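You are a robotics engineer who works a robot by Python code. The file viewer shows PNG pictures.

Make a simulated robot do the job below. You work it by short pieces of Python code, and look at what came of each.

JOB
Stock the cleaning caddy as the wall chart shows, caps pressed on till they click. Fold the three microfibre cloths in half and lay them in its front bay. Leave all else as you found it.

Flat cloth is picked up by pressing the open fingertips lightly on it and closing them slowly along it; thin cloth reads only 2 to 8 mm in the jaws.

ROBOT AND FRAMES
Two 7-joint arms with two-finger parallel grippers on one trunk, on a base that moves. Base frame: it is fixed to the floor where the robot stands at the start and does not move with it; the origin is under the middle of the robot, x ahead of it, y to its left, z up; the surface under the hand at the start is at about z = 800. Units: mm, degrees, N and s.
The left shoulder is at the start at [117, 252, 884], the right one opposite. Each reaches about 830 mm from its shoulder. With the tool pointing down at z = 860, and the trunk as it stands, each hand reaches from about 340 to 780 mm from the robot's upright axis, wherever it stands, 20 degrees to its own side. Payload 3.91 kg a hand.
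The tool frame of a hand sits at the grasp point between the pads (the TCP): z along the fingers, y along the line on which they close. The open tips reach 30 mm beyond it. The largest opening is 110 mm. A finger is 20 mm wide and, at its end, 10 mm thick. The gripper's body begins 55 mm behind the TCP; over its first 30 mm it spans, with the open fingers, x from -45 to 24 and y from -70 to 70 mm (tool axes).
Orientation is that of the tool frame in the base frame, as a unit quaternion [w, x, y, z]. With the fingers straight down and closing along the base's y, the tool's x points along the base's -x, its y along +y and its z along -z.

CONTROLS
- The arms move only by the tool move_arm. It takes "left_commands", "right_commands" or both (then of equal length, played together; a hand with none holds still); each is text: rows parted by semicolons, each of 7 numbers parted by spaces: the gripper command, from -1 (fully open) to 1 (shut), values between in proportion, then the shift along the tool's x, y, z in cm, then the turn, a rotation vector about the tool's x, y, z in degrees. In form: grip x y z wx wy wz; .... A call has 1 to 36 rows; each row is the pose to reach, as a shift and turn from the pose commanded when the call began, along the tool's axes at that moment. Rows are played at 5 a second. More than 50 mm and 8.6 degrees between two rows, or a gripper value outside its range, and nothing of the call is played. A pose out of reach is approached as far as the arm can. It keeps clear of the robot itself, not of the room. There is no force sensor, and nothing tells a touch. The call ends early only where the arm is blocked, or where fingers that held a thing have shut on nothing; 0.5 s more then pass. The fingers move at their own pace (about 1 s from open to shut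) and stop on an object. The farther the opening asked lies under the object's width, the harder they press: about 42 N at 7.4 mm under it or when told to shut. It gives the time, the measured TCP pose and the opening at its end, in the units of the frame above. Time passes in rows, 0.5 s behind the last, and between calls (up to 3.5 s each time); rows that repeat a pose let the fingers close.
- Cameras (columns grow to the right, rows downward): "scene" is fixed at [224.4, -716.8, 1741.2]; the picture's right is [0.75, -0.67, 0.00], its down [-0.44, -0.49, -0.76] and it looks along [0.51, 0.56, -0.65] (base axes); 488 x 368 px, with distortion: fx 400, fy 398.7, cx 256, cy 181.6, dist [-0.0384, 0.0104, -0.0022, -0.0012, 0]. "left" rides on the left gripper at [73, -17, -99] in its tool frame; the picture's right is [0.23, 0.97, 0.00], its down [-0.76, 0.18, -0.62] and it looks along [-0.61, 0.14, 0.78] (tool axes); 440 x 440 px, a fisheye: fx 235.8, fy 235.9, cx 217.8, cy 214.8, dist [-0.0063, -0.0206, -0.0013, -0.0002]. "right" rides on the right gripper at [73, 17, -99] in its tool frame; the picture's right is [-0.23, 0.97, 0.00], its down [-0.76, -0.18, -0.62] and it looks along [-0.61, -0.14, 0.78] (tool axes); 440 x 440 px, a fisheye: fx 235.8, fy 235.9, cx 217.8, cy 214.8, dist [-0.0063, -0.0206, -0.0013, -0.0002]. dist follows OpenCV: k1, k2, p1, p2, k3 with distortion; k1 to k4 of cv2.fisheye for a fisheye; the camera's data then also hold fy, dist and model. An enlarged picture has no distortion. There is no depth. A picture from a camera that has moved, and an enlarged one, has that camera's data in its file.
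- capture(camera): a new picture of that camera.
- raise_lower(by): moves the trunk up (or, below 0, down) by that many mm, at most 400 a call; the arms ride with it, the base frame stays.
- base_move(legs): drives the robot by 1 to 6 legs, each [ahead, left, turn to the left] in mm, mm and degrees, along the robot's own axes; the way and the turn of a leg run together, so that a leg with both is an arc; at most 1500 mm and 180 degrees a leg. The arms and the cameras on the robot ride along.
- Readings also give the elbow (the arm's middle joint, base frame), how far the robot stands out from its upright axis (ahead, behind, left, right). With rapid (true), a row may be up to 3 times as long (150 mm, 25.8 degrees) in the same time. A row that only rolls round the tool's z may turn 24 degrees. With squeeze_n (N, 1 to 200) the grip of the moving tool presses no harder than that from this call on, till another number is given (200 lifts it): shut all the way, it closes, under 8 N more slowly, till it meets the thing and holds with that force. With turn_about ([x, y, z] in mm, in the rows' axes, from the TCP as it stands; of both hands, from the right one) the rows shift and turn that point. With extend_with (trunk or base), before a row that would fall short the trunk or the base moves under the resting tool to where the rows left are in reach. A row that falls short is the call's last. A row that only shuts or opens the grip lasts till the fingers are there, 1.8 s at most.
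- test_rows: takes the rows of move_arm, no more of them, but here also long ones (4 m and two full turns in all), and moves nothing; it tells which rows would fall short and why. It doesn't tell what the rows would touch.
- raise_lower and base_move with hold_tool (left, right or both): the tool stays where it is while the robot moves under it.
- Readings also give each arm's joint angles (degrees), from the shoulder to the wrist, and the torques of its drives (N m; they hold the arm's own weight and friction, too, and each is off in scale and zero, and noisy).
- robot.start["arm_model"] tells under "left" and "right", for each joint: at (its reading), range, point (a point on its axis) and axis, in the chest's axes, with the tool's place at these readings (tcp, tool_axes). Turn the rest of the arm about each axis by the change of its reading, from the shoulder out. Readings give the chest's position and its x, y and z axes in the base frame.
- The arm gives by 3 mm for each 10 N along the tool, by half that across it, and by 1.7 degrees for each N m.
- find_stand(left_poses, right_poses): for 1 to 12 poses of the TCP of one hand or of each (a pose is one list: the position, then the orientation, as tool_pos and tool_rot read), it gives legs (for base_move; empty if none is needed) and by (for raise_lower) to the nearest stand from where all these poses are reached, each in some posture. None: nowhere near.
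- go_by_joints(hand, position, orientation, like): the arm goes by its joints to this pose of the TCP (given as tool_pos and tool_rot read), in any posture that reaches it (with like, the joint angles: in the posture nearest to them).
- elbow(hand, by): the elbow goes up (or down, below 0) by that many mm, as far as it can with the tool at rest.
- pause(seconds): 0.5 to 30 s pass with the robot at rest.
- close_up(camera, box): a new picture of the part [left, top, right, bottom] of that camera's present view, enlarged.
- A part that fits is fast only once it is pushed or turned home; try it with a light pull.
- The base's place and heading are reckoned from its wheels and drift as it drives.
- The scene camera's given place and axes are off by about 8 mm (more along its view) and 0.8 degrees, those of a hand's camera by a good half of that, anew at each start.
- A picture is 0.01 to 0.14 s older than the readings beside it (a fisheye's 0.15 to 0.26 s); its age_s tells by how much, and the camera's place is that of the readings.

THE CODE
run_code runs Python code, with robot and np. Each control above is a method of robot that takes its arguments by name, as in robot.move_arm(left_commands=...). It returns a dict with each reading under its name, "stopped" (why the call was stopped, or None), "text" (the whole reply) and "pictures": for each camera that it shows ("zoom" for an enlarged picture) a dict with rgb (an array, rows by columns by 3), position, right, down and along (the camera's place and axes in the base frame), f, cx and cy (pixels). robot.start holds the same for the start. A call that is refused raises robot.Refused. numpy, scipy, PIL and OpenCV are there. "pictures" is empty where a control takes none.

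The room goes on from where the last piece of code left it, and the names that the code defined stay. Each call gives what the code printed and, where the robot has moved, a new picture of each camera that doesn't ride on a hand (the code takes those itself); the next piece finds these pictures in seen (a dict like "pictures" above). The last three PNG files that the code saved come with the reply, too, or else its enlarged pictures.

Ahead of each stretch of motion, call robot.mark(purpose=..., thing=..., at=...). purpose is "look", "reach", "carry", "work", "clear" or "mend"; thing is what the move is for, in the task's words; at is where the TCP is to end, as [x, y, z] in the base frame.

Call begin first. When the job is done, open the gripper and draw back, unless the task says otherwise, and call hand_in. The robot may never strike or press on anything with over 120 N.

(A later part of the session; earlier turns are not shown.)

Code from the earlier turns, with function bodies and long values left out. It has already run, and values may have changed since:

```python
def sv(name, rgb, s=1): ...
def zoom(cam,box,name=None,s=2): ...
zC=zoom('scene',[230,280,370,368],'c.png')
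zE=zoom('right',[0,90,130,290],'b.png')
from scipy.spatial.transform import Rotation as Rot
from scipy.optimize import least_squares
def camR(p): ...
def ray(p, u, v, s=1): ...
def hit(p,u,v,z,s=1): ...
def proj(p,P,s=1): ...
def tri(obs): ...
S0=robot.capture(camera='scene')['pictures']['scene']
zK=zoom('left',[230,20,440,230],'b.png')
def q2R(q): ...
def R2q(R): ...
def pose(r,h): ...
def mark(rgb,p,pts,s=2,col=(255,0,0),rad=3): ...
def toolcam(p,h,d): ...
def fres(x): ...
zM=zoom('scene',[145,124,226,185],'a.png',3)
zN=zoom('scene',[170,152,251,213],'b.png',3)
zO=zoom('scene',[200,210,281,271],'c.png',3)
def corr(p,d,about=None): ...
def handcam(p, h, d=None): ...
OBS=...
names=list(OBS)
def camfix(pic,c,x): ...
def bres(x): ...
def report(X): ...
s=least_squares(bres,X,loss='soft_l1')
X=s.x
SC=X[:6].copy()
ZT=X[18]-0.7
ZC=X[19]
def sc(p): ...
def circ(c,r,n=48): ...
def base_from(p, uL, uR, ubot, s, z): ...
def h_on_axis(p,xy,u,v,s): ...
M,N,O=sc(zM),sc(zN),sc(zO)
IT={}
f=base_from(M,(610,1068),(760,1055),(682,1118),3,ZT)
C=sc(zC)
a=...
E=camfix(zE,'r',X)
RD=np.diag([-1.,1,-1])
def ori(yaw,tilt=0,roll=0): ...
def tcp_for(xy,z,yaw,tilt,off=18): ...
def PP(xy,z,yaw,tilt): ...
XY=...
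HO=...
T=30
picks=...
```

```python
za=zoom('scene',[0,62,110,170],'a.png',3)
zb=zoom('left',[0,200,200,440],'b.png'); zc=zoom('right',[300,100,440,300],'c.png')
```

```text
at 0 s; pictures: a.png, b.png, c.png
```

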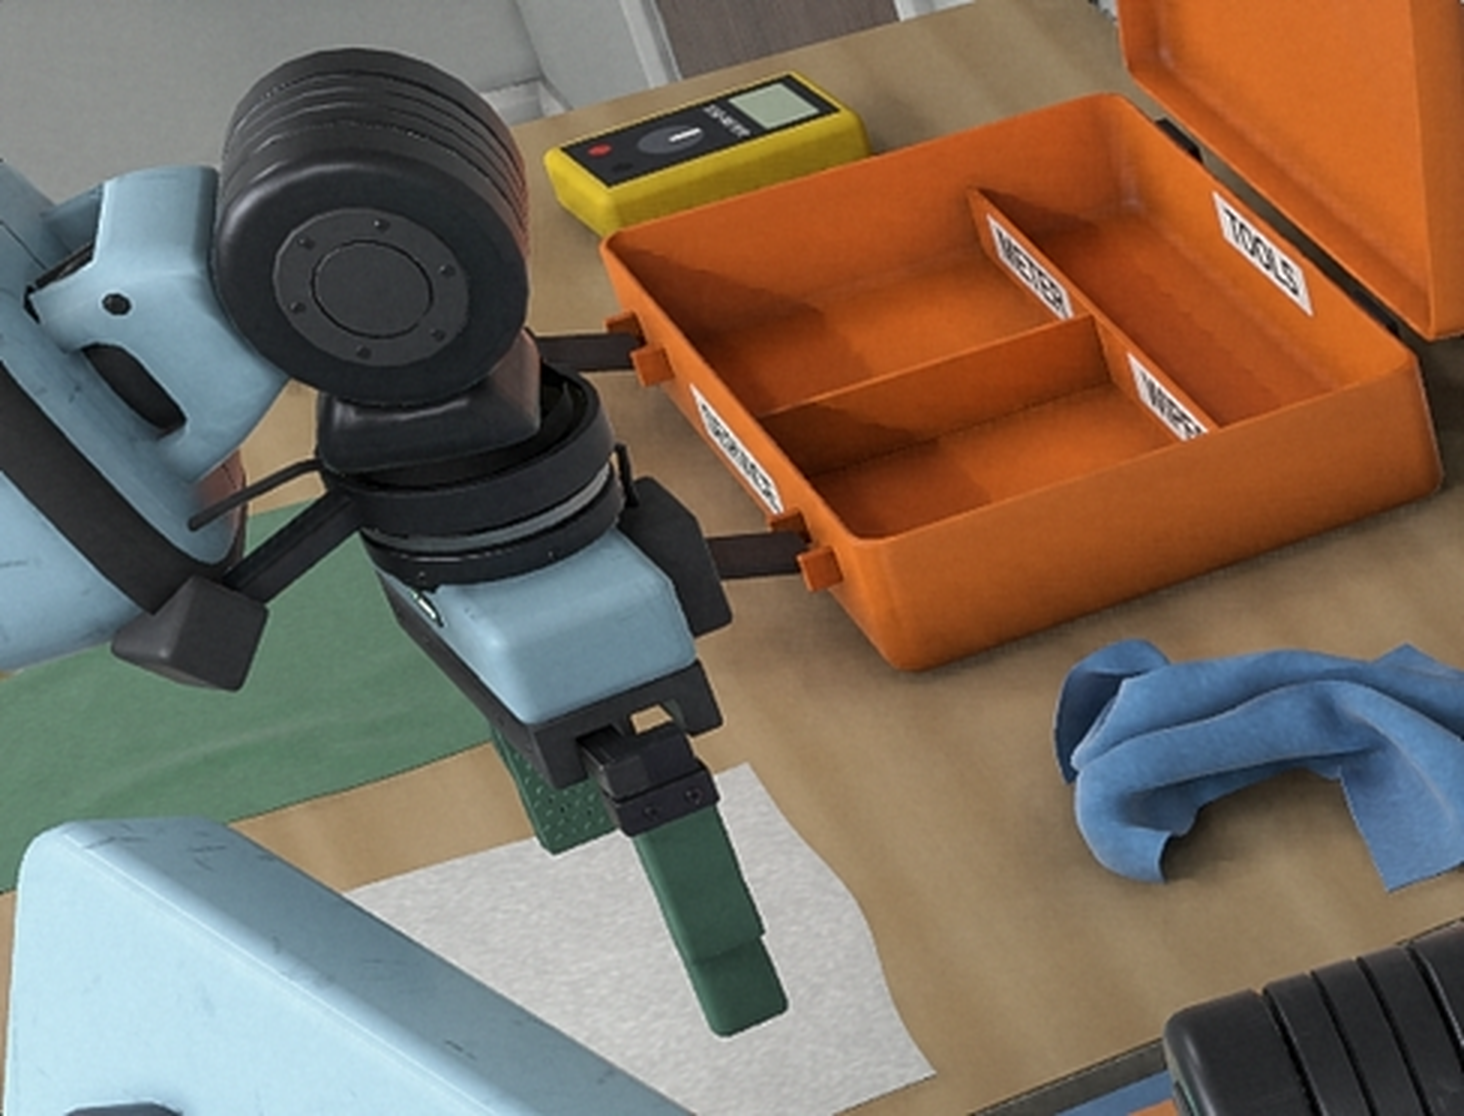

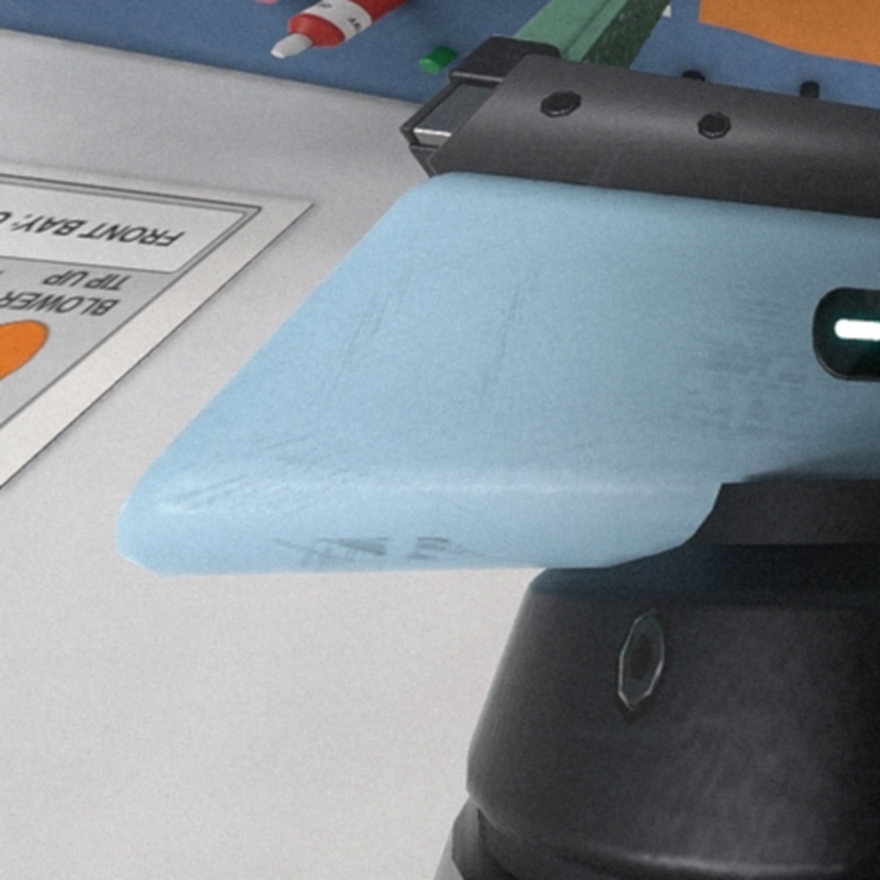

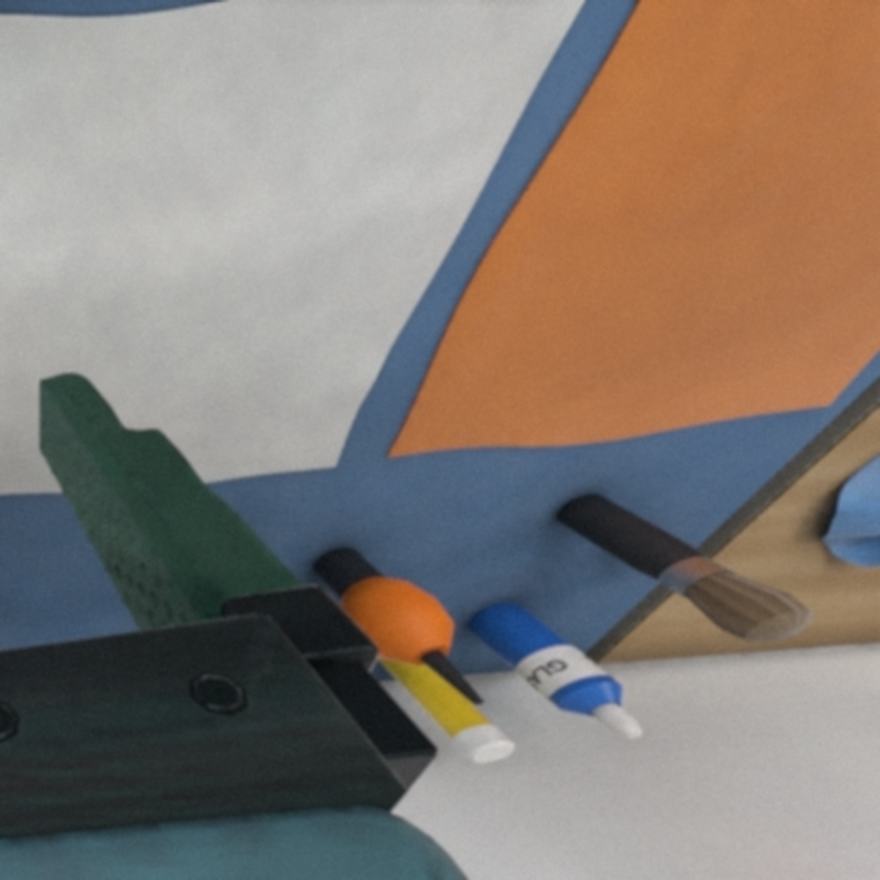

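```python
from scipy.spatial.transform import Slerp
LAST=dict(robot.start)
def upd(r):
    for k,v in r.items():
        if k not in ('pictures','text'): LAST[k]=v
    return r
CMD={h:pose(LAST,h) for h in ('left','right')}; GRIP={'left':110.,'right':110.}
def sync(h=None):
    for k in ([h] if h else ['left','right']): CMD[k]=pose(LAST,k)
def ang(Ra,Rb): return np.degrees(np.linalg.norm(Rot.from_matrix(Ra.T@Rb).as_rotvec()))
def dense(P0,R0,w0,wps,rad=40):
    # wps: list of (P,R or None,width or None); corners are rounded
    Ps=[np.array(P0,float)];Rs=[R0];Ws=[w0]
    for P,R,w in wps:
        Ps.append(np.array(P,float)); Rs.append(Rs[-1] if R is None else R); Ws.append(Ws[-1] if w is None else w)
    n=len(Ps)-1; sl=Slerp(np.arange(n+1),Rot.from_matrix(np.array(Rs)))
    t=np.linspace(0,n,200*n+1); P=np.array([np.interp(t,np.arange(n+1),np.array(Ps)[:,k]) for k in range(3)]).T
    for i in range(1,n):
        a=np.linalg.norm(Ps[i]-Ps[i-1]); b=np.linalg.norm(Ps[i+1]-Ps[i])
        if min(a,b)<1e-6: continue
        fa=min(rad/a,0.5); fb=min(rad/b,0.5)
        A=Ps[i]+(Ps[i-1]-Ps[i])*fa; B=Ps[i]+(Ps[i+1]-Ps[i])*fb
        m=(t>=i-fa)&(t<=i+fb); u=np.where(t[m]<i,0.5*(t[m]-(i-fa))/fa,0.5+0.5*(t[m]-i)/fb)[:,None]
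        P[m]=(1-u)**2*A+2*u*(1-u)*Ps[i]+u**2*B
    return P,sl(t),np.interp(t,np.arange(n+1),Ws)
def cost(P,R,v,wv):
    dp=np.linalg.norm(np.diff(P,axis=0),axis=1)/v; da=np.degrees((R[:-1].inv()*R[1:]).magnitude())/wv
    return np.r_[0,np.cumsum(np.maximum(dp,da)+1e-9)]
def law(n,r):
    # share of the way after each of n rows, with ramps of r rows
    k=np.arange(n)+0.5; v=np.minimum(1,np.minimum(k,n-k)/max(r,1e-6)); return np.cumsum(v)/v.sum()
def plan(h,wps,v=45,wv=7.8,rad=40,ramp=2,n=None,start=None):
    P0,R0=start or CMD[h]; P,R,W=dense(P0,R0,GRIP[h],wps,rad); s=cost(P,R,v,wv)
    if n is None:
        n=1
        while (np.diff(np.r_[0,law(n,min(ramp,n/2))]).max()*s[-1]>1.0): n+=1
    f=law(n,min(ramp,n/2))*s[-1]; idx=np.clip(np.searchsorted(s,f-1e-12),0,len(s)-1); idx[-1]=len(s)-1
    return [(P[i],R[int(i)].as_matrix(),W[i]) for i in idx]
def text(h,rows):
    P0,R0=CMD[h]; out=[]
    for P,R,w in rows:
        d=R0.T@(P-P0)/10; a=np.degrees(Rot.from_matrix(R0.T@R).as_rotvec())
        out.append(' '.join('%.4f'%x for x in [np.clip(1-2*w/110,-1,1),*d,*a]))
    return '; '.join(out)
def show(r=None,hs=('left','right')):
    for h in hs:
        P,R=pose(LAST,h); print(h,'P',P,'err',P-CMD[h][0],'angerr %.2f'%ang(R,CMD[h][1]),'w',LAST[h+'_grip_width'],'elbow',LAST[h+'_elbow'],'q',LAST[h+'_joint angles'])
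    if r is not None and r.get('stopped'): print('STOPPED',r['stopped'],r['text'])
def play(**kw):
    rows={h:kw.pop(h) for h in ('left','right') if h in kw}
    n=max(len(v) for v in rows.values())
    for h in rows: rows[h]=rows[h]+[rows[h][-1]]*(n-len(rows[h]))
    for i in range(0,n,36):
        r=upd(robot.move_arm(**{h+'_commands':text(h,rows[h][i:i+36]) for h in rows},**kw))
        for h in rows:
            P,R,w=rows[h][i:i+36][-1]; CMD[h]=(P.copy(),R.copy()); GRIP[h]=w
        if r.get('stopped'): break
    show(r,list(rows)); return r
def test(**rows):
    n=max(len(v) for v in rows.values())
    for h in rows: rows[h]=rows[h]+[rows[h][-1]]*(n-len(rows[h]))
    k=int(np.ceil(n/36))
    return robot.test_rows(**{h+'_commands':text(h,rows[h][::-1][::k][::-1]) for h in rows})['text']
# ---- arm model
AM=robot.start['arm_model']
def fk(h,q):
    m=AM[h]; R=np.eye(3); t=np.zeros(3); pts=[];axs=[]
    for i in range(7):
        a=np.array(m['axis'][i]);a/=np.linalg.norm(a); p=np.array(m['point'][i])
        pts.append(R@p+t); axs.append(R@a)
        Ri=Rot.from_rotvec(a*np.radians(q[i]-m['at'][i])).as_matrix()
        t=t+R@(p-Ri@p); R=R@Ri
    return R@np.array(m['tcp'])+t, R@np.array(m['tool_axes']).T, np.array(pts), np.array(axs)
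def chest(r=None):
    r=r or LAST; return np.array(r['chest position'],float), np.array(r['chest axes'],float).T
# ---- clearance model
def box(x,y,z,st=5):
    g=[np.linspace(a,b,max(2,int(abs(b-a)/st)+1)) for a,b in (x,y,z)]
    G=np.array(np.meshgrid(*g)).reshape(3,-1).T
    m=np.zeros(len(G),bool)
    for k in range(3): m|=(G[:,k]==g[k][0])|(G[:,k]==g[k][-1])
    return G[m]
def cylz(r,z0,z1): return np.vstack([circ([0,0,z],r,32) for z in np.arange(z0,z1+1,8)])
def gripper(h,w):
    sg=-1 if h=='left' else 1
    fing=np.vstack([np.vstack([box((-10,10),(s*w/2,s*(w/2+10)),(12,30),4),box((-12,12),(s*w/2,s*(w/2+16)),(-55,12))]) for s in(-1,1)])
    body=np.vstack([box((-25,25),(-60,60),(-105,-55),7),box((-45,-25),(-30,30),(-110,-60),7),cylz(40,-150,-105),box((-45,45),(-45,45),(-235,-150),12)])
    cam=np.vstack([box((64,98),(sg*3,sg*36),(-125,-90),7),box((35,70),(0,sg*20),(-135,-112),7)])
    return dict(fing=fing,body=body,cam=cam)
PROF=dict(bottle=[(18,0,76),(14,76,82),(10,82,87),(7.5,87,107)],capped=[(18,0,76),(14,76,82),(10.6,82,114)],cap=[(10.6,0,27)],swab=[(13,0,84),(14.5,84,98)],
  brush=[(13,0,80),(17.5,80,113)],roller=[(12,0,91)],blower=[(15,0,35),(20,35,45),(25,45,75),(20,75,87),(6,87,124)],roll=[(22,0,22)],peg=[(9,0,50)],sqpart=[(6,0,45)])
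W={n:(np.r_[XY[n],800.],k) for n,k in dict(blueB='bottle',greenB='bottle',redB='bottle',swab='swab',brush='brush',roller='roller',blower='blower',roll='roll',bluecap='cap',greencap='cap',redcap='cap').items()}
W['peg']=(np.r_[HO['peg'],835.],'peg')
def sqparts(c,az,z):
    return {'sq%d'%i:(np.r_[np.array(c)+d*np.array([np.cos(np.radians(az)),np.sin(np.radians(az))]),z],'sqpart') for i,d in enumerate((-24,-12,0,12,24))}
W.update(sqparts((857,255.5),25.6,800.))
def wallx(y): return 912+0.08*(y-65)
def clear(h,P,R,w,world,skip=(),top=3):
    out=[]
    for part,G in gripper(h,w).items():
        Q=G@R.T+P
        out.append(((wallx(Q[:,1])-Q[:,0]).min(),part,'wall'))
        for n,(c,k) in world.items():
            if part=='fing' and any(n.startswith(s) for s in skip): continue
            rr=np.hypot(Q[:,0]-c[0],Q[:,1]-c[1]); zz=Q[:,2]-c[2]; best=1e9
            for r_,a,b in PROF[k]:
                dr=rr-r_; dz=np.maximum(a-zz,zz-b); d=np.where((dr<0)&(dz<0),np.maximum(dr,dz),np.hypot(np.maximum(dr,0),np.maximum(dz,0))); best=min(best,d.min())
            out.append((best,part,n))
    return [(round(float(d)),a,b) for d,a,b in sorted(out)[:top]]
def grasp(xy,ztip,yaw,tilt,along=14):
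    # the axis crosses the pads 'along' mm behind the tips; ztip is the height of the lowest finger corner
    R=ori(yaw,tilt); th=np.radians(tilt)
    zc=ztip+10*np.sin(th)+along*np.cos(th)
    return np.array([xy[0],xy[1],zc])-(30-along)*R[:,2],R
w=dict(W)
seq=[('roll','peg',803,35,(0,-25),(-60,-75),25,64),('brush','black',841,4,(10,25),(-60,-70),35,50),('swab','yellow',840,4,(0,8),(-60,-70),32,50),('sq','slot',823,20,(25.6,),(-94.5,),20,35),
     ('greencap',None,803,0,(-10,-25),(),20,45),('roller','purple',839,4,(-5,-15),(-55,-70),25,46),('redcap',None,803,0,(20,35),(),20,45),('blower','orange',842,4,(10,25),(-55,-70),25,72),('bluecap',None,803,0,(-4,5),(),22,42)]
for n,hn,zt,dz,ys,yp,tl,op in seq:
    xy=XY[n] if n!='sq' else (857,255.5)
    for y in ys: P,R=grasp(xy,zt,y,tl); print(n,'pick',y,P,clear('left',P,R,op,w,[n]))
    if n=='sq':
        for k in range(5): w.pop('sq%d'%k)
        w.update(sqparts(HO['slot'],-94.5,820.))
    elif hn: w[n]=(np.r_[HO[hn],800.+dz],w[n][1])
    else:
        w.pop(n); b=n[:-3]+'B'; w[b]=(np.r_[HO[n[:-3]],804.],'capped')
        for y in (-50,-65): P,R=grasp(HO[n[:-3]],zt+90.5,y,tl); print('   place',y,clear('left',P,R,40,w,[b]))
    for y in yp: P,R=grasp(HO[hn],zt+dz,y,tl); print('   place',y,clear('left',P,R,op-10,w,[n,'peg'] if n=='roll' else [n]))
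```

```text
roll pick 0 [ 700.6 -178.2  834.4] [(36, 'body', 'redB'), (44, 'fing', 'redB'), (60, 'body', 'roll')]
roll pick -25 [ 701.3 -175.3  834.4] [(19, 'body', 'redB'), (32, 'fing', 'redB'), (60, 'body', 'roll')]
   place -60 [(40, 'body', 'peg'), (60, 'body', 'roll'), (102, 'cam', 'peg')]
   place -75 [(40, 'body', 'peg'), (60, 'body', 'roll'), (102, 'cam', 'peg')]
brush pick 10 [733.5 398.3 871.3] [(16, 'body', 'brush'), (37, 'fing', 'redcap'), (77, 'fing', 'blueB')]
brush pick 25 [734.2 396.  871.3] [(16, 'body', 'brush'), (43, 'fing', 'redcap'), (64, 'body', 'blower')]
   place -60 [(5, 'fing', 'peg'), (5, 'fing', 'roll'), (16, 'body', 'brush')]
   place -70 [(2, 'fing', 'roll'), (9, 'fing', 'peg'), (16, 'body', 'brush')]
swab pick 0 [872.3 329.7 870.7] [(8, 'fing', 'blueB'), (13, 'body', 'blueB'), (21, 'fing', 'sq4')]
swab pick 8 [872.4 328.5 870.7] [(10, 'cam', 'blower'), (10, 'fing', 'blueB'), (18, 'fing', 'sq4')]
   place -60 [(21, 'fing', 'brush'), (28, 'fing', 'roll'), (29, 'body', 'swab')]
   place -70 [(26, 'fing', 'brush'), (29, 'fing', 'roll'), (29, 'body', 'swab')]
sq pick 25.6 [852.1 253.1 854.6] [(23, 'body', 'blower'), (27, 'cam', 'greenB'), (35, 'fing', 'blower')]
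   place -94.5 [(23, 'fing', 'swab'), (35, 'body', 'swab'), (49, 'fing', 'roll')]
greencap pick -10 [780.8 -41.5 834.6] [(10, 'cam', 'redB'), (13, 'body', 'redB'), (27, 'fing', 'redB')]
greencap pick -25 [781.2 -40.2 834.6] [(1, 'body', 'redB'), (20, 'fing', 'redB'), (28, 'cam', 'redB')]
   place -50 [(60, 'body', 'greenB'), (64, 'fing', 'sq0'), (72, 'fing', 'sq1')]
   place -65 [(60, 'body', 'greenB'), (64, 'fing', 'sq0'), (72, 'fing', 'sq1')]
roller pick -5 [857.2 116.2 870.4] [(29, 'fing', 'bluecap'), (34, 'body', 'roller'), (37, 'fing', 'wall')]
roller pick -15 [857.4 117.4 870.4] [(28, 'fing', 'bluecap'), (31, 'fing', 'wall'), (34, 'body', 'roller')]
   place -55 [(10, 'fing', 'greenB'), (24, 'fing', 'sq0'), (30, 'body', 'greenB')]
   place -70 [(8, 'fing', 'greenB'), (20, 'body', 'greenB'), (31, 'fing', 'sq0')]
redcap pick 20 [780.9 451.1 834.6] [(35, 'fing', 'blueB'), (38, 'body', 'blueB'), (61, 'body', 'redcap')]
redcap pick 35 [781.5 449.9 834.6] [(27, 'body', 'blueB'), (33, 'fing', 'blueB'), (61, 'body', 'redcap')]
   place -50 [(16, 'fing', 'greenB'), (16, 'fing', 'swab'), (41, 'fing', 'sq1')]
   place -65 [(23, 'fing', 'swab'), (24, 'fing', 'greenB'), (38, 'fing', 'sq0')]
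blower pick 10 [754.4 250.6 873.4] [(10, 'body', 'blower'), (88, 'cam', 'blower'), (98, 'fing', 'bluecap')]
blower pick 25 [755.  248.9 873.4] [(10, 'body', 'blower'), (88, 'cam', 'blower'), (91, 'fing', 'bluecap')]
   place -55 [(10, 'body', 'blower'), (25, 'fing', 'roller'), (50, 'fing', 'greenB')]
   place -70 [(10, 'body', 'blower'), (34, 'fing', 'roller'), (41, 'fing', 'greenB')]
bluecap pick -4 [879.2 180.6 834.6] [(21, 'fing', 'wall'), (22, 'body', 'wall'), (60, 'body', 'bluecap')]
bluecap pick 5 [879.2 179.7 834.6] [(16, 'fing', 'wall'), (18, 'body', 'wall'), (60, 'body', 'bluecap')]
   place -50 [(14, 'fing', 'blower'), (20, 'fing', 'greenB'), (39, 'body', 'blower')]
   place -65 [(13, 'fing', 'blower'), (27, 'fing', 'greenB'), (43, 'body', 'blower')]
at 0 s; pictures: none, as the robot has not moved
```

```python
robot.mark(purpose='reach',thing='sticker roll',at=[701,-178,835])
r=upd(robot.raise_lower(by=200,hold_tool='both')); print(r['text']); show(r)
```

```text
time_s: 3.6
left_tool_pos: [444.2, 371.1, 1068.0]
left_tool_rot: [0.001, -0.003, 1.0, -0.002]
left_grip_width: 110.0
left_joint angles: [15.3, 132.0, 21.0, 107.7, 129.0, -78.8, 27.9]
left_joint torques: [12.04, 11.64, 7.59, -4.91, 0.16, -0.06, -0.03]
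left_elbow: [162.9, 492.1, 1297.9]
right_tool_pos: [467.5, -73.9, 1027.9]
right_tool_rot: [-0.002, -0.001, 1.0, 0.002]
right_grip_width: 110.0
right_joint angles: [139.8, 25.1, -90.0, 101.2, -71.5, 94.3, -103.2]
right_joint torques: [16.95, 0.6, 12.0, -1.72, 0.16, 0.0, 0.04]
right_elbow: [371.1, -366.0, 1185.0]
trunk travel left (down, up): [-348.0, 166.0]
robot x, y, heading: [-1.6, -0.9, -0.0]
stands out: [510.0, 310.0, 570.0, 430.0]
chest position: [56.4, 0.0, 1093.6]
chest axes: [[0.8579, 0.0, -0.5138], [0.0, 1.0, 0.0], [0.5138, 0.0, 0.8579]]
left P [ 444.2  371.1 1068. ] err [ 0.1  0.1 -0.9] angerr 0.11 w 110.0 elbow [162.9, 492.1, 1297.9] q [15.3, 132.0, 21.0, 107.7, 129.0, -78.8, 27.9]
right P [ 467.5  -73.9 1027.9] err [ 0.2  0.3 -0.8] angerr 0.11 w 110.0 elbow [371.1, -366.0, 1185.0] q [139.8, 25.1, -90.0, 101.2, -71.5, 94.3, -103.2]
at 4 s; pictures: scene
```

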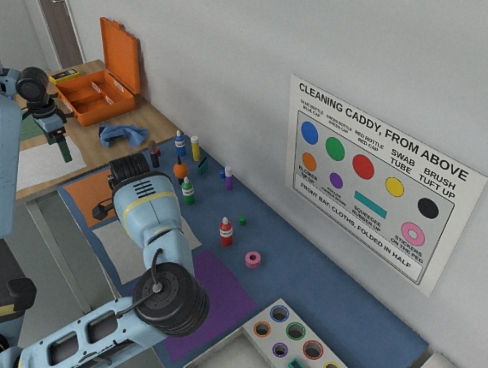

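```python
def skew(a): return np.array([[0,-a[2],a[1]],[a[2],0,-a[0]],[-a[1],a[0],0]])
_M={}
for h in AM:
    m=AM[h]; ax=np.array(m['axis']); ax/=np.linalg.norm(ax,axis=1)[:,None]
    u,_,vt=np.linalg.svd(np.array(m['tool_axes']).T)
    _M[h]=(ax,np.array(m['point']),np.array(m['at']),np.array(m['tcp']),u@vt,[skew(a) for a in ax],np.array(m['range']))
def fk(h,q):
    ax,pt,at,tcp,Rt,K,_=_M[h]; R=np.eye(3); t=np.zeros(3); pts=np.zeros((7,3));axs=np.zeros((7,3)); th=np.radians(np.array(q)-at)
    for i in range(7):
        pts[i]=R@pt[i]+t; axs[i]=R@ax[i]
        Ri=np.eye(3)+np.sin(th[i])*K[i]+(1-np.cos(th[i]))*K[i]@K[i]
        t=t+R@(pt[i]-Ri@pt[i]); R=R@Ri
    return R@tcp+t,R@Rt,pts,axs
def ik(h,P,R,q0,ch,it=60,null=0.15):
    cp,cR=ch; Pc=cR.T@(P-cp); Rc=cR.T@R; q=np.array(q0,float); rg=_M[h][6]; mid=rg.mean(1); half=(rg[:,1]-rg[:,0])/2
    for k in range(it):
        p,Rr,pts,axs=fk(h,q); e=np.r_[Pc-p,200*Rot.from_matrix(Rc@Rr.T).as_rotvec()]
        J=np.vstack([np.cross(axs,p-pts).T,200*axs.T]); Ji=J.T@np.linalg.inv(J@J.T+100*np.eye(6))
        g=-((q-mid)/half)**5*(null if k<it-10 else 0)
        dq=Ji@e+(np.eye(7)-Ji@J)@g; dq*=min(1,0.3/max(np.abs(dq).max(),1e-9))
        q=np.clip(q+np.degrees(dq),rg[:,0],rg[:,1])
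    p,Rr,pts,axs=fk(h,q)
    return q,np.linalg.norm(e),cR@pts[3]+cp,np.minimum(q-rg[:,0],rg[:,1]-q).min()
def chest_at(x,y,hd,loc=(56.4,0,1093.6),pitch=30.92):
    Rz=Rot.from_euler('z',hd,degrees=True).as_matrix()
    return np.array([x,y,0])+Rz@(np.array(loc)+[1.6,0.9,0]),Rz@Rot.from_euler('y',pitch,degrees=True).as_matrix()
KEY=[('roll',XY['roll'],803,0,25),('peg',HO['peg'],890,-70,25),('brush',XY['brush'],841,20,35),('black',HO['black'],890,-58,35),('swab',XY['swab'],840,2,32),('yellow',HO['yellow'],890,-60,32),('sq',(857,255),823,25.6,20),('slot',HO['slot'],880,-94.5,20),
('gcap',XY['greencap'],803,0,20),('greenB',XY['greenB'],920,0,20),('green',HO['green'],940,-55,20),('roller',XY['roller'],839,-5,25),('purple',HO['purple'],880,-60,25),('rcap',XY['redcap'],803,20,20),('redB',XY['redB'],920,-20,20),('red',HO['red'],940,-60,20),('blower',XY['blower'],842,15,25),('bcap',XY['bluecap'],803,-4,22),('blueB',XY['blueB'],920,15,22),('blue',HO['blue'],940,-55,22)]
for stand in [(150,-75,-45),(170,-75,-55),(170,-100,-40)]:
  ch=chest_at(*stand)
  for lab,q0 in [('normal',[100,40,-60,90,0,60,0]),('flipped',LAST['left_joint angles'])]:
    q=q0; out=[]
    for n,xy,zt,y,tl in KEY:
        P,R=grasp(xy,zt,y,tl); q,e,el,mg=ik('left',P,R,q,ch)
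        out.append('%s e%.0f m%.0f k%.0f z%.0f'%(n,e,mg,q[3],el[2]))
    print(stand,lab,' | '.join(out)); print('   last q',q)
```

```text
(150, -75, -45) normal roll e0 m17 k127 z1058 | peg e0 m21 k62 z1102 | brush e0 m5 k114 z1240 | black e0 m25 k64 z1096 | swab e0 m16 k94 z1155 | yellow e0 m36 k80 z1098 | sq e0 m31 k102 z1147 | slot e0 m11 k82 z1090 | gcap e0 m20 k124 z1071 | greenB e0 m7 k137 z1168 | green e0 m32 k98 z1129 | roller e0 m31 k113 z1130 | purple e0 m37 k107 z1100 | rcap e0 m11 k85 z1131 | redB e0 m4 k140 z1085 | red e0 m34 k84 z1129 | blower e0 m13 k126 z1191 | bcap e0 m34 k101 z1161 | blueB e0 m12 k84 z1157 | blue e0 m30 k112 z1119
   last q [ 127.9   38.3  -87.1  111.8 -101.9   84.9 -116. ]
(150, -75, -45) flipped roll e0 m17 k127 z1163 | peg e287 m0 k83 z1104 | brush e0 m30 k114 z935 | black e0 m23 k64 z1024 | swab e0 m24 k94 z1189 | yellow e0 m34 k80 z1027 | sq e0 m30 k102 z1168 | slot e0 m35 k82 z1046 | gcap e0 m20 k124 z1068 | greenB e0 m7 k137 z1160 | green e0 m28 k98 z1109 | roller e0 m31 k113 z1121 | purple e0 m32 k107 z1069 | rcap e0 m16 k85 z1132 | redB e0 m4 k140 z1085 | red e0 m29 k84 z1102 | blower e0 m13 k126 z1169 | bcap e0 m37 k101 z1137 | blueB e0 m21 k84 z1152 | blue e0 m27 k112 z1102
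   last q [123.9  38.  -82.3 111.8  76.1 -88.1  63.2]
(170, -75, -55) normal roll e0 m6 k138 z1051 | peg e0 m37 k80 z1106 | brush e43 m0 k111 z1253 | black e0 m41 k81 z1101 | swab e0 m6 k95 z1152 | yellow e0 m41 k95 z1095 | sq e0 m15 k106 z1193 | slot e0 m22 k97 z1086 | gcap e0 m10 k134 z1125 | greenB e33 m0 k140 z1081 | green e0 m28 k111 z1126 | roller e0 m19 k119 z1186 | purple e0 m25 k119 z1094 | rcap e0 m1 k83 z1126 | redB e44 m0 k144 z1200 | red e0 m31 k98 z1124 | blower e6 m0 k127 z1286 | bcap e0 m21 k106 z1223 | blueB e0 m6 k84 z1140 | blue e0 m20 k124 z1110
   last q [ 126.8   51.6  -84.5  123.9 -102.3   89.6 -108.1]
(170, -75, -55) flipped roll e0 m6 k138 z1163 | peg e173 m0 k87 z1108 | brush e0 m33 k111 z942 | black e0 m29 k81 z999 | swab e0 m18 k95 z1269 | yellow e61 m0 k96 z1125 | sq e0 m26 k106 z976 | slot e47 m0 k97 z1132 | gcap e0 m10 k134 z1007 | greenB e0 m4 k140 z1018 | green e0 m6 k111 z1204 | roller e0 m25 k119 z967 | purple e0 m0 k119 z1174 | rcap e0 m32 k83 z968 | redB e36 m0 k144 z1036 | red e14 m0 k98 z1181 | blower e0 m17 k127 z962 | bcap e0 m33 k106 z956 | blueB e0 m23 k84 z1013 | blue e0 m14 k124 z1213
   last q [-23.6 132.6  60.5 124.   86.7 -68.8  74.8]
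(170, -100, -40) normal roll e0 m15 k129 z1060 | peg e0 m17 k65 z1104 | brush e0 m7 k114 z1234 | black e0 m21 k67 z1098 | swab e0 m15 k95 z1150 | yellow e0 m31 k83 z1101 | sq e0 m34 k103 z1138 | slot e0 m13 k84 z1093 | gcap e0 m18 k126 z1065 | greenB e0 m6 k138 z1168 | green e0 m32 k100 z1134 | roller e0 m29 k115 z1119 | purple e0 m35 k109 z1106 | rcap e0 m10 k86 z1129 | redB e0 m2 k142 z1075 | red e0 m35 k86 z1134 | blower e0 m16 k126 z1183 | bcap e0 m33 k103 z1148 | blueB e0 m12 k84 z1157 | blue e0 m30 k114 z1125
   last q [ 128.9   33.7  -87.8  113.7 -101.3   84.2 -114.1]
(170, -100, -40) flipped roll e0 m14 k129 z1158 | peg e316 m0 k89 z1105 | brush e0 m30 k114 z935 | black e0 m20 k67 z1028 | swab e0 m26 k95 z1179 | yellow e0 m31 k83 z1034 | sq e0 m34 k103 z1154 | slot e0 m32 k84 z1051 | gcap e0 m18 k126 z1059 | greenB e0 m6 k138 z1161 | green e0 m28 k100 z1115 | roller e0 m29 k115 z1113 | purple e0 m32 k109 z1074 | rcap e0 m20 k86 z1128 | redB e0 m2 k142 z1075 | red e0 m30 k86 z1109 | blower e0 m16 k126 z1161 | bcap e0 m40 k103 z1127 | blueB e0 m24 k84 z1152 | blue e0 m28 k114 z1109
   last q [125.2  33.4 -83.5 113.7  76.8 -87.4  65.2]
at 4 s; pictures: none, as the robot has not moved
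```

```python
KEY=[('roll',XY['roll'],803,-10,20),('peg',HO['peg'],890,-70,20),('brush',XY['brush'],841,30,35),('black',HO['black'],890,-56,35),('swab',XY['swab'],840,2,32),('yellow',HO['yellow'],890,-60,32),('sq',(857,255),823,25.6,20),('slot',HO['slot'],880,-94.5,20),
('gcap',XY['greencap'],803,0,5),('greenB',XY['greenB'],920,0,5),('green',HO['green'],940,-55,5),('roller',XY['roller'],839,-5,25),('purple',HO['purple'],880,-60,25),('rcap',XY['redcap'],803,25,10),('redB',XY['redB'],920,-20,10),('red',HO['red'],940,-60,10),('blower',XY['blower'],842,15,25),('bcap',XY['bluecap'],803,-4,20),('blueB',XY['blueB'],920,15,20),('blue',HO['blue'],940,-55,20)]
for stand in [(130,-75,-42),(130,-100,-35),(150,-120,-35),(120,-100,-45),(150,-140,-28)]:
    ch=chest_at(*stand); q=[120,30,-80,110,-100,80,-100]; out=[]
    for n,xy,zt,y,tl in KEY:
        P,R=grasp(xy,zt,y,tl); q,e,el,mg=ik('left',P,R,q,ch)
        out.append('%s %sm%.0f k%.0f'%(n,'' if e<1 else 'E%.0f '%e,mg,q[3]))
    print(stand,' | '.join(out))
```

```text
(130, -75, -42) roll m24 k120 | peg m13 k44 | brush m11 k113 | black m20 k55 | swab m16 k90 | yellow m32 k73 | sq m39 k97 | slot m5 k75 | gcap m33 k107 | greenB m22 k122 | green m25 k76 | roller m37 k107 | purple m40 k102 | rcap m12 k73 | redB m17 k127 | red m29 k64 | blower m21 k122 | bcap m29 k94 | blueB m12 k77 | blue m31 k104
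(130, -100, -35) roll m27 k117 | peg m5 k40 | brush m19 k111 | black m12 k51 | swab m14 k86 | yellow m25 k70 | sq m48 k92 | slot m1 k72 | gcap m33 k102 | greenB m26 k118 | green m26 k72 | roller m39 k103 | purple m39 k100 | rcap m11 k68 | redB m19 k124 | red m24 k60 | blower m26 k118 | bcap m25 k89 | blueB m10 k72 | blue m33 k102
(150, -120, -35) roll m21 k123 | peg m11 k54 | brush m16 k111 | black m17 k63 | swab m11 k87 | yellow m28 k79 | sq m44 k95 | slot m8 k81 | gcap m33 k108 | greenB m23 k121 | green m26 k81 | roller m37 k107 | purple m37 k107 | rcap m8 k69 | redB m15 k129 | red m29 k71 | blower m24 k120 | bcap m25 k93 | blueB m8 k74 | blue m32 k108
(120, -100, -45) roll m19 k125 | peg m25 k62 | brush m9 k107 | black m31 k69 | swab m5 k83 | yellow m42 k84 | sq m34 k92 | slot m9 k85 | gcap m36 k108 | greenB m21 k118 | green m24 k85 | roller m37 k105 | purple m34 k110 | rcap m4 k62 | redB m15 k129 | red m28 k75 | blower m16 k117 | bcap m21 k90 | blueB m4 k69 | blue m29 k111
(150, -140, -28) roll m25 k119 | peg m3 k49 | brush m26 k108 | black m9 k58 | swab m9 k83 | yellow m21 k75 | sq m46 k90 | slot m3 k77 | gcap m33 k103 | greenB m24 k116 | green m26 k77 | roller m36 k102 | purple m35 k104 | rcap m8 k64 | redB m20 k124 | red m21 k66 | blower m28 k116 | bcap m22 k88 | blueB m7 k69 | blue m34 k105
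at 4 s; pictures: none, as the robot has not moved
```

```python
stand=(140,-80,-42); ch=chest_at(*stand); q=[120,30,-80,110,80,-80,70]
for n,xy,zt,y,tl in KEY:
    P,R=grasp(xy,zt,y,tl); q,e,el,mg=ik('left',P,R,q,ch); print(n,q,'e%.0f'%e,el)
P,R=grasp(XY['roll'],803,-10,20); P=P+[-25,0,190]
qh,e,el,mg=ik('left',P,R,[120,30,-80,110,80,-80,70],ch); print(qh,e,el)
Rz=Rot.from_euler('z',42,degrees=True).as_matrix()
Pl=Rz@(P-[140,-80,0])+[-1.6,-0.9,0]; Rl=Rz@R; print(Pl,R2q(Rl))
# joint-space path check
q0=np.array(LAST['left_joint angles']); cp,cR=chest()
for f in np.linspace(0,1,9):
    p,Rr,pts,_=fk('left',q0+f*(qh-q0)); print(round(f,2),cR@p+cp,cR@pts[3]+cp,(cR@Rr)[:,2].round(2))
```

```text
roll [107.5  60.4 -87.5 122.8  59.5 -87.7  95.7] e0 [ 686.7  137.5 1040.6]
peg [119.   -9.4 -81.8  48.9  72.9 -77.7  30.4] e0 [ 549.5 -220.8 1076.5]
brush [ 91.2 137.8 -97.4 114.2  59.5 -36.9  72.9] e0 [ 381.5  373.1 1192.3]
black [113.3  -3.1 -77.3  58.3  51.1 -72.6  48.1] e0 [ 577.9 -197.1 1045.8]
swab [ 87.2 118.  -85.7  91.5  92.4 -33.9  23.7] e0 [ 491.5  357.9 1157.4]
yellow [111.3   8.6 -75.8  76.3  54.1 -78.1  47.9] e0 [ 624.2 -147.6 1035.1]
sq [ 81.7 110.8 -74.3  98.8  80.9 -57.   64.6] e0 [ 531.2  340.4 1147.4]
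slot [113.7  10.2 -78.1  77.9  76.  -79.4  13.9] e0 [ 631.  -141.5 1047.9]
gcap [ 97.2  79.1 -73.7 109.3  78.7 -83.2  72.3] e0 [ 644.5  238.5 1054.4]
greenB [ 88.4 121.5 -60.8 123.3 100.4 -78.3  47.7] e0 [ 474.8  359.  1177.1]
green [128.3  18.1 -87.8  78.8  92.3 -92.4  47.8] e0 [ 655.1 -102.5 1126.3]
roller [ 99.5 102.8 -79.8 109.4  71.3 -61.2  50.9] e0 [ 556.9  330.4 1104.7]
purple [117.8  22.2 -86.4 104.4  65.3 -82.2  65. ] e0 [ 667.7  -83.1 1068.1]
rcap [105.5 119.9 -99.2  74.1 100.7 -61.2  19.6] e0 [ 466.7  374.2 1116. ]
redB [105.6  80.8 -62.3 129.6  86.6 -97.7  69.2] e0 [ 641.5  245.1 1075.8]
red [126.6   9.5 -85.5  67.5  86.7 -89.5  40.1] e0 [ 628.2 -145.2 1118.7]
blower [ 99.5 127.9 -88.5 123.2  69.  -56.1  62.9] e0 [ 428.1  378.9 1150.3]
bcap [ 87.5 103.  -76.6  96.1  82.7 -53.5  37.1] e0 [ 560.3  327.  1114.8]
blueB [ 95.7 119.  -74.9  78.8  96.5 -66.4  19.5] e0 [ 480.4  364.4 1148.3]
blue [124.3  34.3 -82.7 106.7  78.2 -87.8  59. ] e0 [ 690.4  -15.6 1104.6]
[ 138.2   58.2  -87.1  123.9   87.3 -102.    95.6] 7.70737414344902e-14 [ 685.9  128.1 1144.4]
[ 462.5  286.2 1024.6] [0.16692134176071197, -0.27144980502836547, 0.9466579708337203, 0.04786392453455318]
0.0 [ 444.3  370.9 1067.7] [ 162.6  492.1 1298. ] [ 0. -0. -1.]
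0.12 [ 411.   439.2 1067.6] [ 104.1  529.6 1266.7] [ 0.1 -0.  -1. ]
0.25 [ 384.9  474.2 1044.3] [  68.5  558.3 1216.7] [ 0.1 -0.1 -1. ]
0.38 [ 376.9  476.6 1011.3] [  61.1  576.9 1160.3] [ 0.1 -0.2 -1. ]
0.5 [387.  452.4 983.6] [  81.5  584.9 1110.7] [ 0.1 -0.2 -1. ]
0.62 [408.  410.9 970.8] [ 123.5  582.3 1079.4] [ 0.1 -0.2 -1. ]
0.75 [430.8 363.1 975.2] [ 176.4  569.8 1074.1] [ 0.1 -0.1 -1. ]
0.88 [449.5 318.9 994.3] [ 227.5  548.2 1096.9] [ 0.2 -0.  -1. ]
1.0 [ 462.5  286.2 1024.6] [ 264.9  519.  1144.4] [ 0.3  0.2 -0.9]
at 4 s; pictures: none, as the robot has not moved
```

```python
robot.mark(purpose='reach',thing='sticker roll',at=[676,-178,1025])
r=upd(robot.go_by_joints(hand='left',position=[float(v) for v in Pl],orientation=R2q(Rl),like=[float(v) for v in qh])); print(r['text'])
if not r.get('stopped'):
    r=upd(robot.base_move(legs=[[164,-23.6,-42]])); print(r['text'])
sync()
def cap(h,name=None,s=2):
    p=robot.capture(camera=h)['pictures'][h]
    if name: sv(name,p['rgb'],s)
    return p
L1=cap('left','left.png'); R1=cap('right','right.png')
```

```text
time_s: 8.9
left_tool_pos: [462.2, 286.5, 1025.0]
left_tool_rot: [0.168, -0.273, 0.946, 0.049]
left_grip_width: 110.0
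left_joint angles: [142.8, 58.2, -92.7, 124.0, 88.4, -99.4, 95.9]
left_joint torques: [14.19, -3.24, 8.54, -1.99, -0.45, -0.09, 0.02]
left_elbow: [260.1, 519.0, 1158.0]
right_tool_pos: [467.6, -74.0, 1028.8]
right_tool_rot: [-0.001, -0.001, 1.0, 0.002]
right_grip_width: 110.0
right_joint angles: [139.7, 25.1, -89.9, 101.2, -71.5, 94.3, -103.2]
right_joint torques: [16.29, 0.31, 11.57, -1.31, 0.04, -0.01, 0.03]
right_elbow: [371.1, -366.0, 1185.0]
trunk travel left (down, up): [-348.0, 166.0]
robot x, y, heading: [-1.6, -0.9, -0.0]
stands out: [510.0, 310.0, 580.0, 430.0]
chest position: [56.4, 0.0, 1094.4]
chest axes: [[0.8583, 0.0, -0.5131], [0.0, 1.0, 0.0], [0.5131, 0.0, 0.8583]]
time_s: 11.5
left_tool_pos: [678.3, -180.6, 1024.2]
left_tool_rot: [0.174, 0.087, 0.981, -0.015]
left_grip_width: 110.0
left_joint angles: [142.7, 58.2, -92.7, 124.0, 88.4, -99.3, 95.9]
left_joint torques: [13.8, -2.78, 8.51, -2.25, -0.34, -0.02, -0.03]
left_elbow: [686.0, 128.2, 1158.0]
right_tool_pos: [439.7, -450.3, 1028.7]
right_tool_rot: [0.0, 0.361, 0.933, 0.002]
right_grip_width: 110.0
right_joint angles: [139.7, 25.1, -89.9, 101.2, -71.5, 94.3, -103.2]
right_joint torques: [16.47, -0.18, 11.7, -1.82, 0.04, -0.05, -0.07]
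right_elbow: [171.9, -601.0, 1185.0]
trunk travel left (down, up): [-348.0, 166.0]
robot x, y, heading: [144.4, -80.1, -42.3]
stands out: [510.0, 310.0, 580.0, 430.0]
chest position: [185.2, -118.8, 1094.4]
chest axes: [[0.6348, -0.5775, -0.5134], [0.673, 0.7396, 0.0002], [0.3796, -0.3457, 0.8582]]
at 12 s; pictures: scene, left.png, right.png
```

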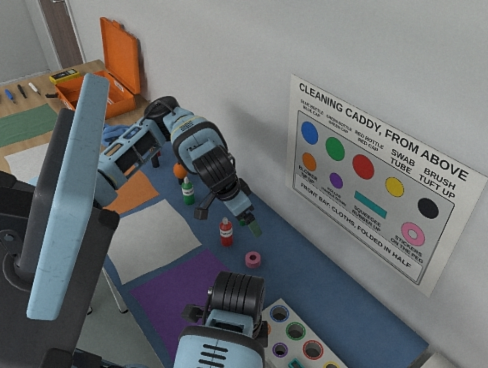

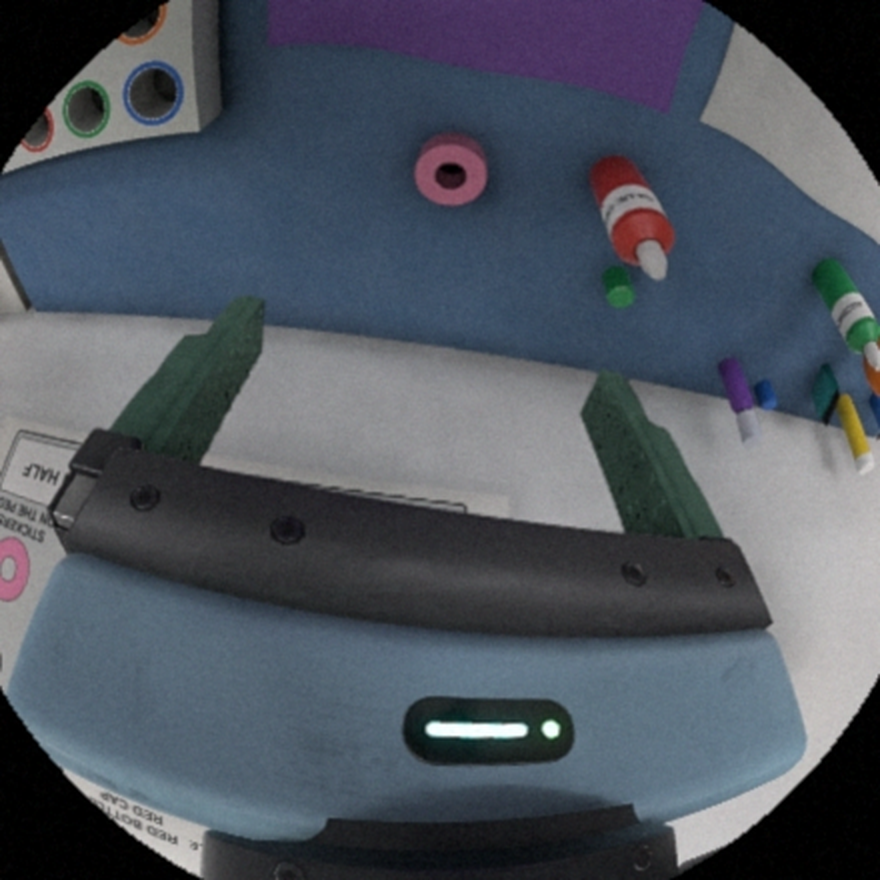

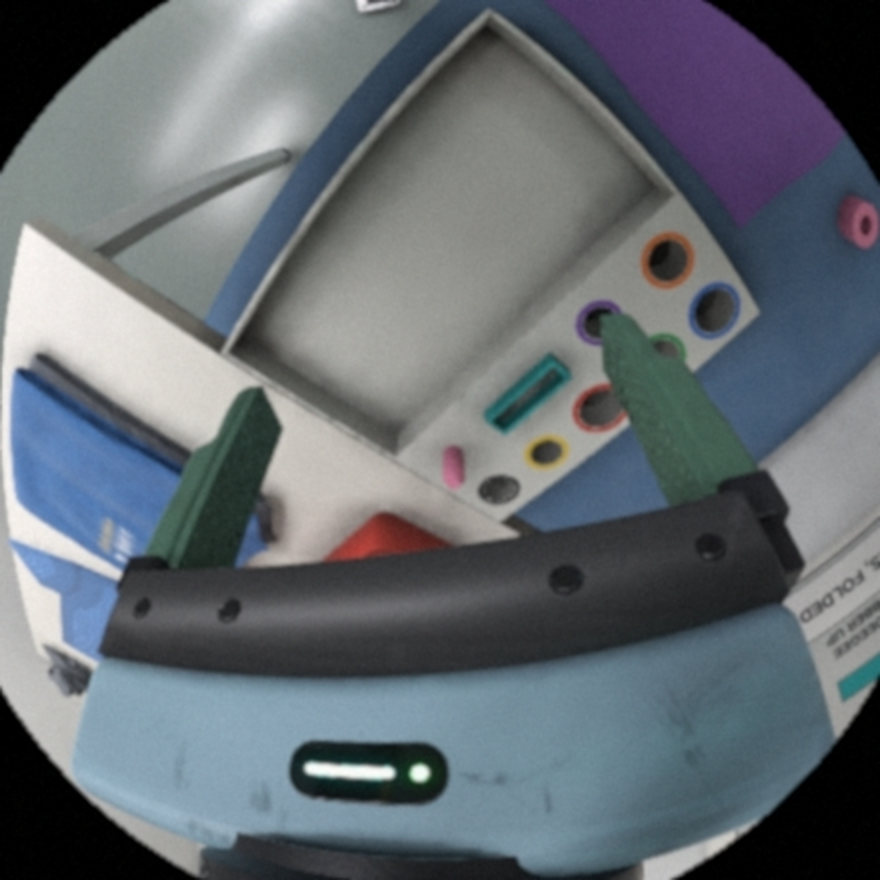

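```python
def hz(h,box,name=None,s=2):
    z=zoom(h,box,name,s); q=handcam(z,h); q['raw']=z; q['h']=h; q['q']=list(LAST[h+'_joint angles']); return q
def boxat(h,P,half=37):
    if h=='scene':
        u,v=proj(sc(S0),P)[0]; hx,hy=half*488/368,half
        u=np.clip(u,hx,488-hx); v=np.clip(v,hy,368-hy); return [int(u-hx),int(v-hy),int(u+hx),int(v+hy)]
    p=handcam(robot.capture(camera=h)['pictures'][h],h); u,v=proj(p,P)[0]
    u=np.clip(u,half,440-half); v=np.clip(v,half,440-half); return [int(u-half),int(v-half),int(u+half),int(v+half)]
r1a=hz('right',[210,165,295,260],'a.png',3)
r1b=hz('right',[275,105,390,225],'b.png',2)
r1c=hz('right',[100,0,350,240],None)
l1a=hz('left',[188,48,262,122],'c.png',2)
l1b=hz('left',[0,0,120,90],None)
l1c=hz('left',[275,65,355,160],None)
for h,p in (('left',L1),('right',R1)):
    P,R=pose(LAST,h); print(h,np.round(R.T@(p['position']-P),2).tolist(),np.round(R.T@camR(p),4).tolist())
```

```text
left [73.44, -16.35, -99.64] [[0.2262, -0.7614, -0.6075], [0.9741, 0.1778, 0.1399], [0.0015, -0.6234, 0.7819]]
right [73.25, 17.4, -99.13] [[-0.2271, -0.7618, -0.6067], [0.9739, -0.1775, -0.1416], [0.0002, -0.623, 0.7822]]
at 12 s; pictures: a.png, b.png, c.png
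```

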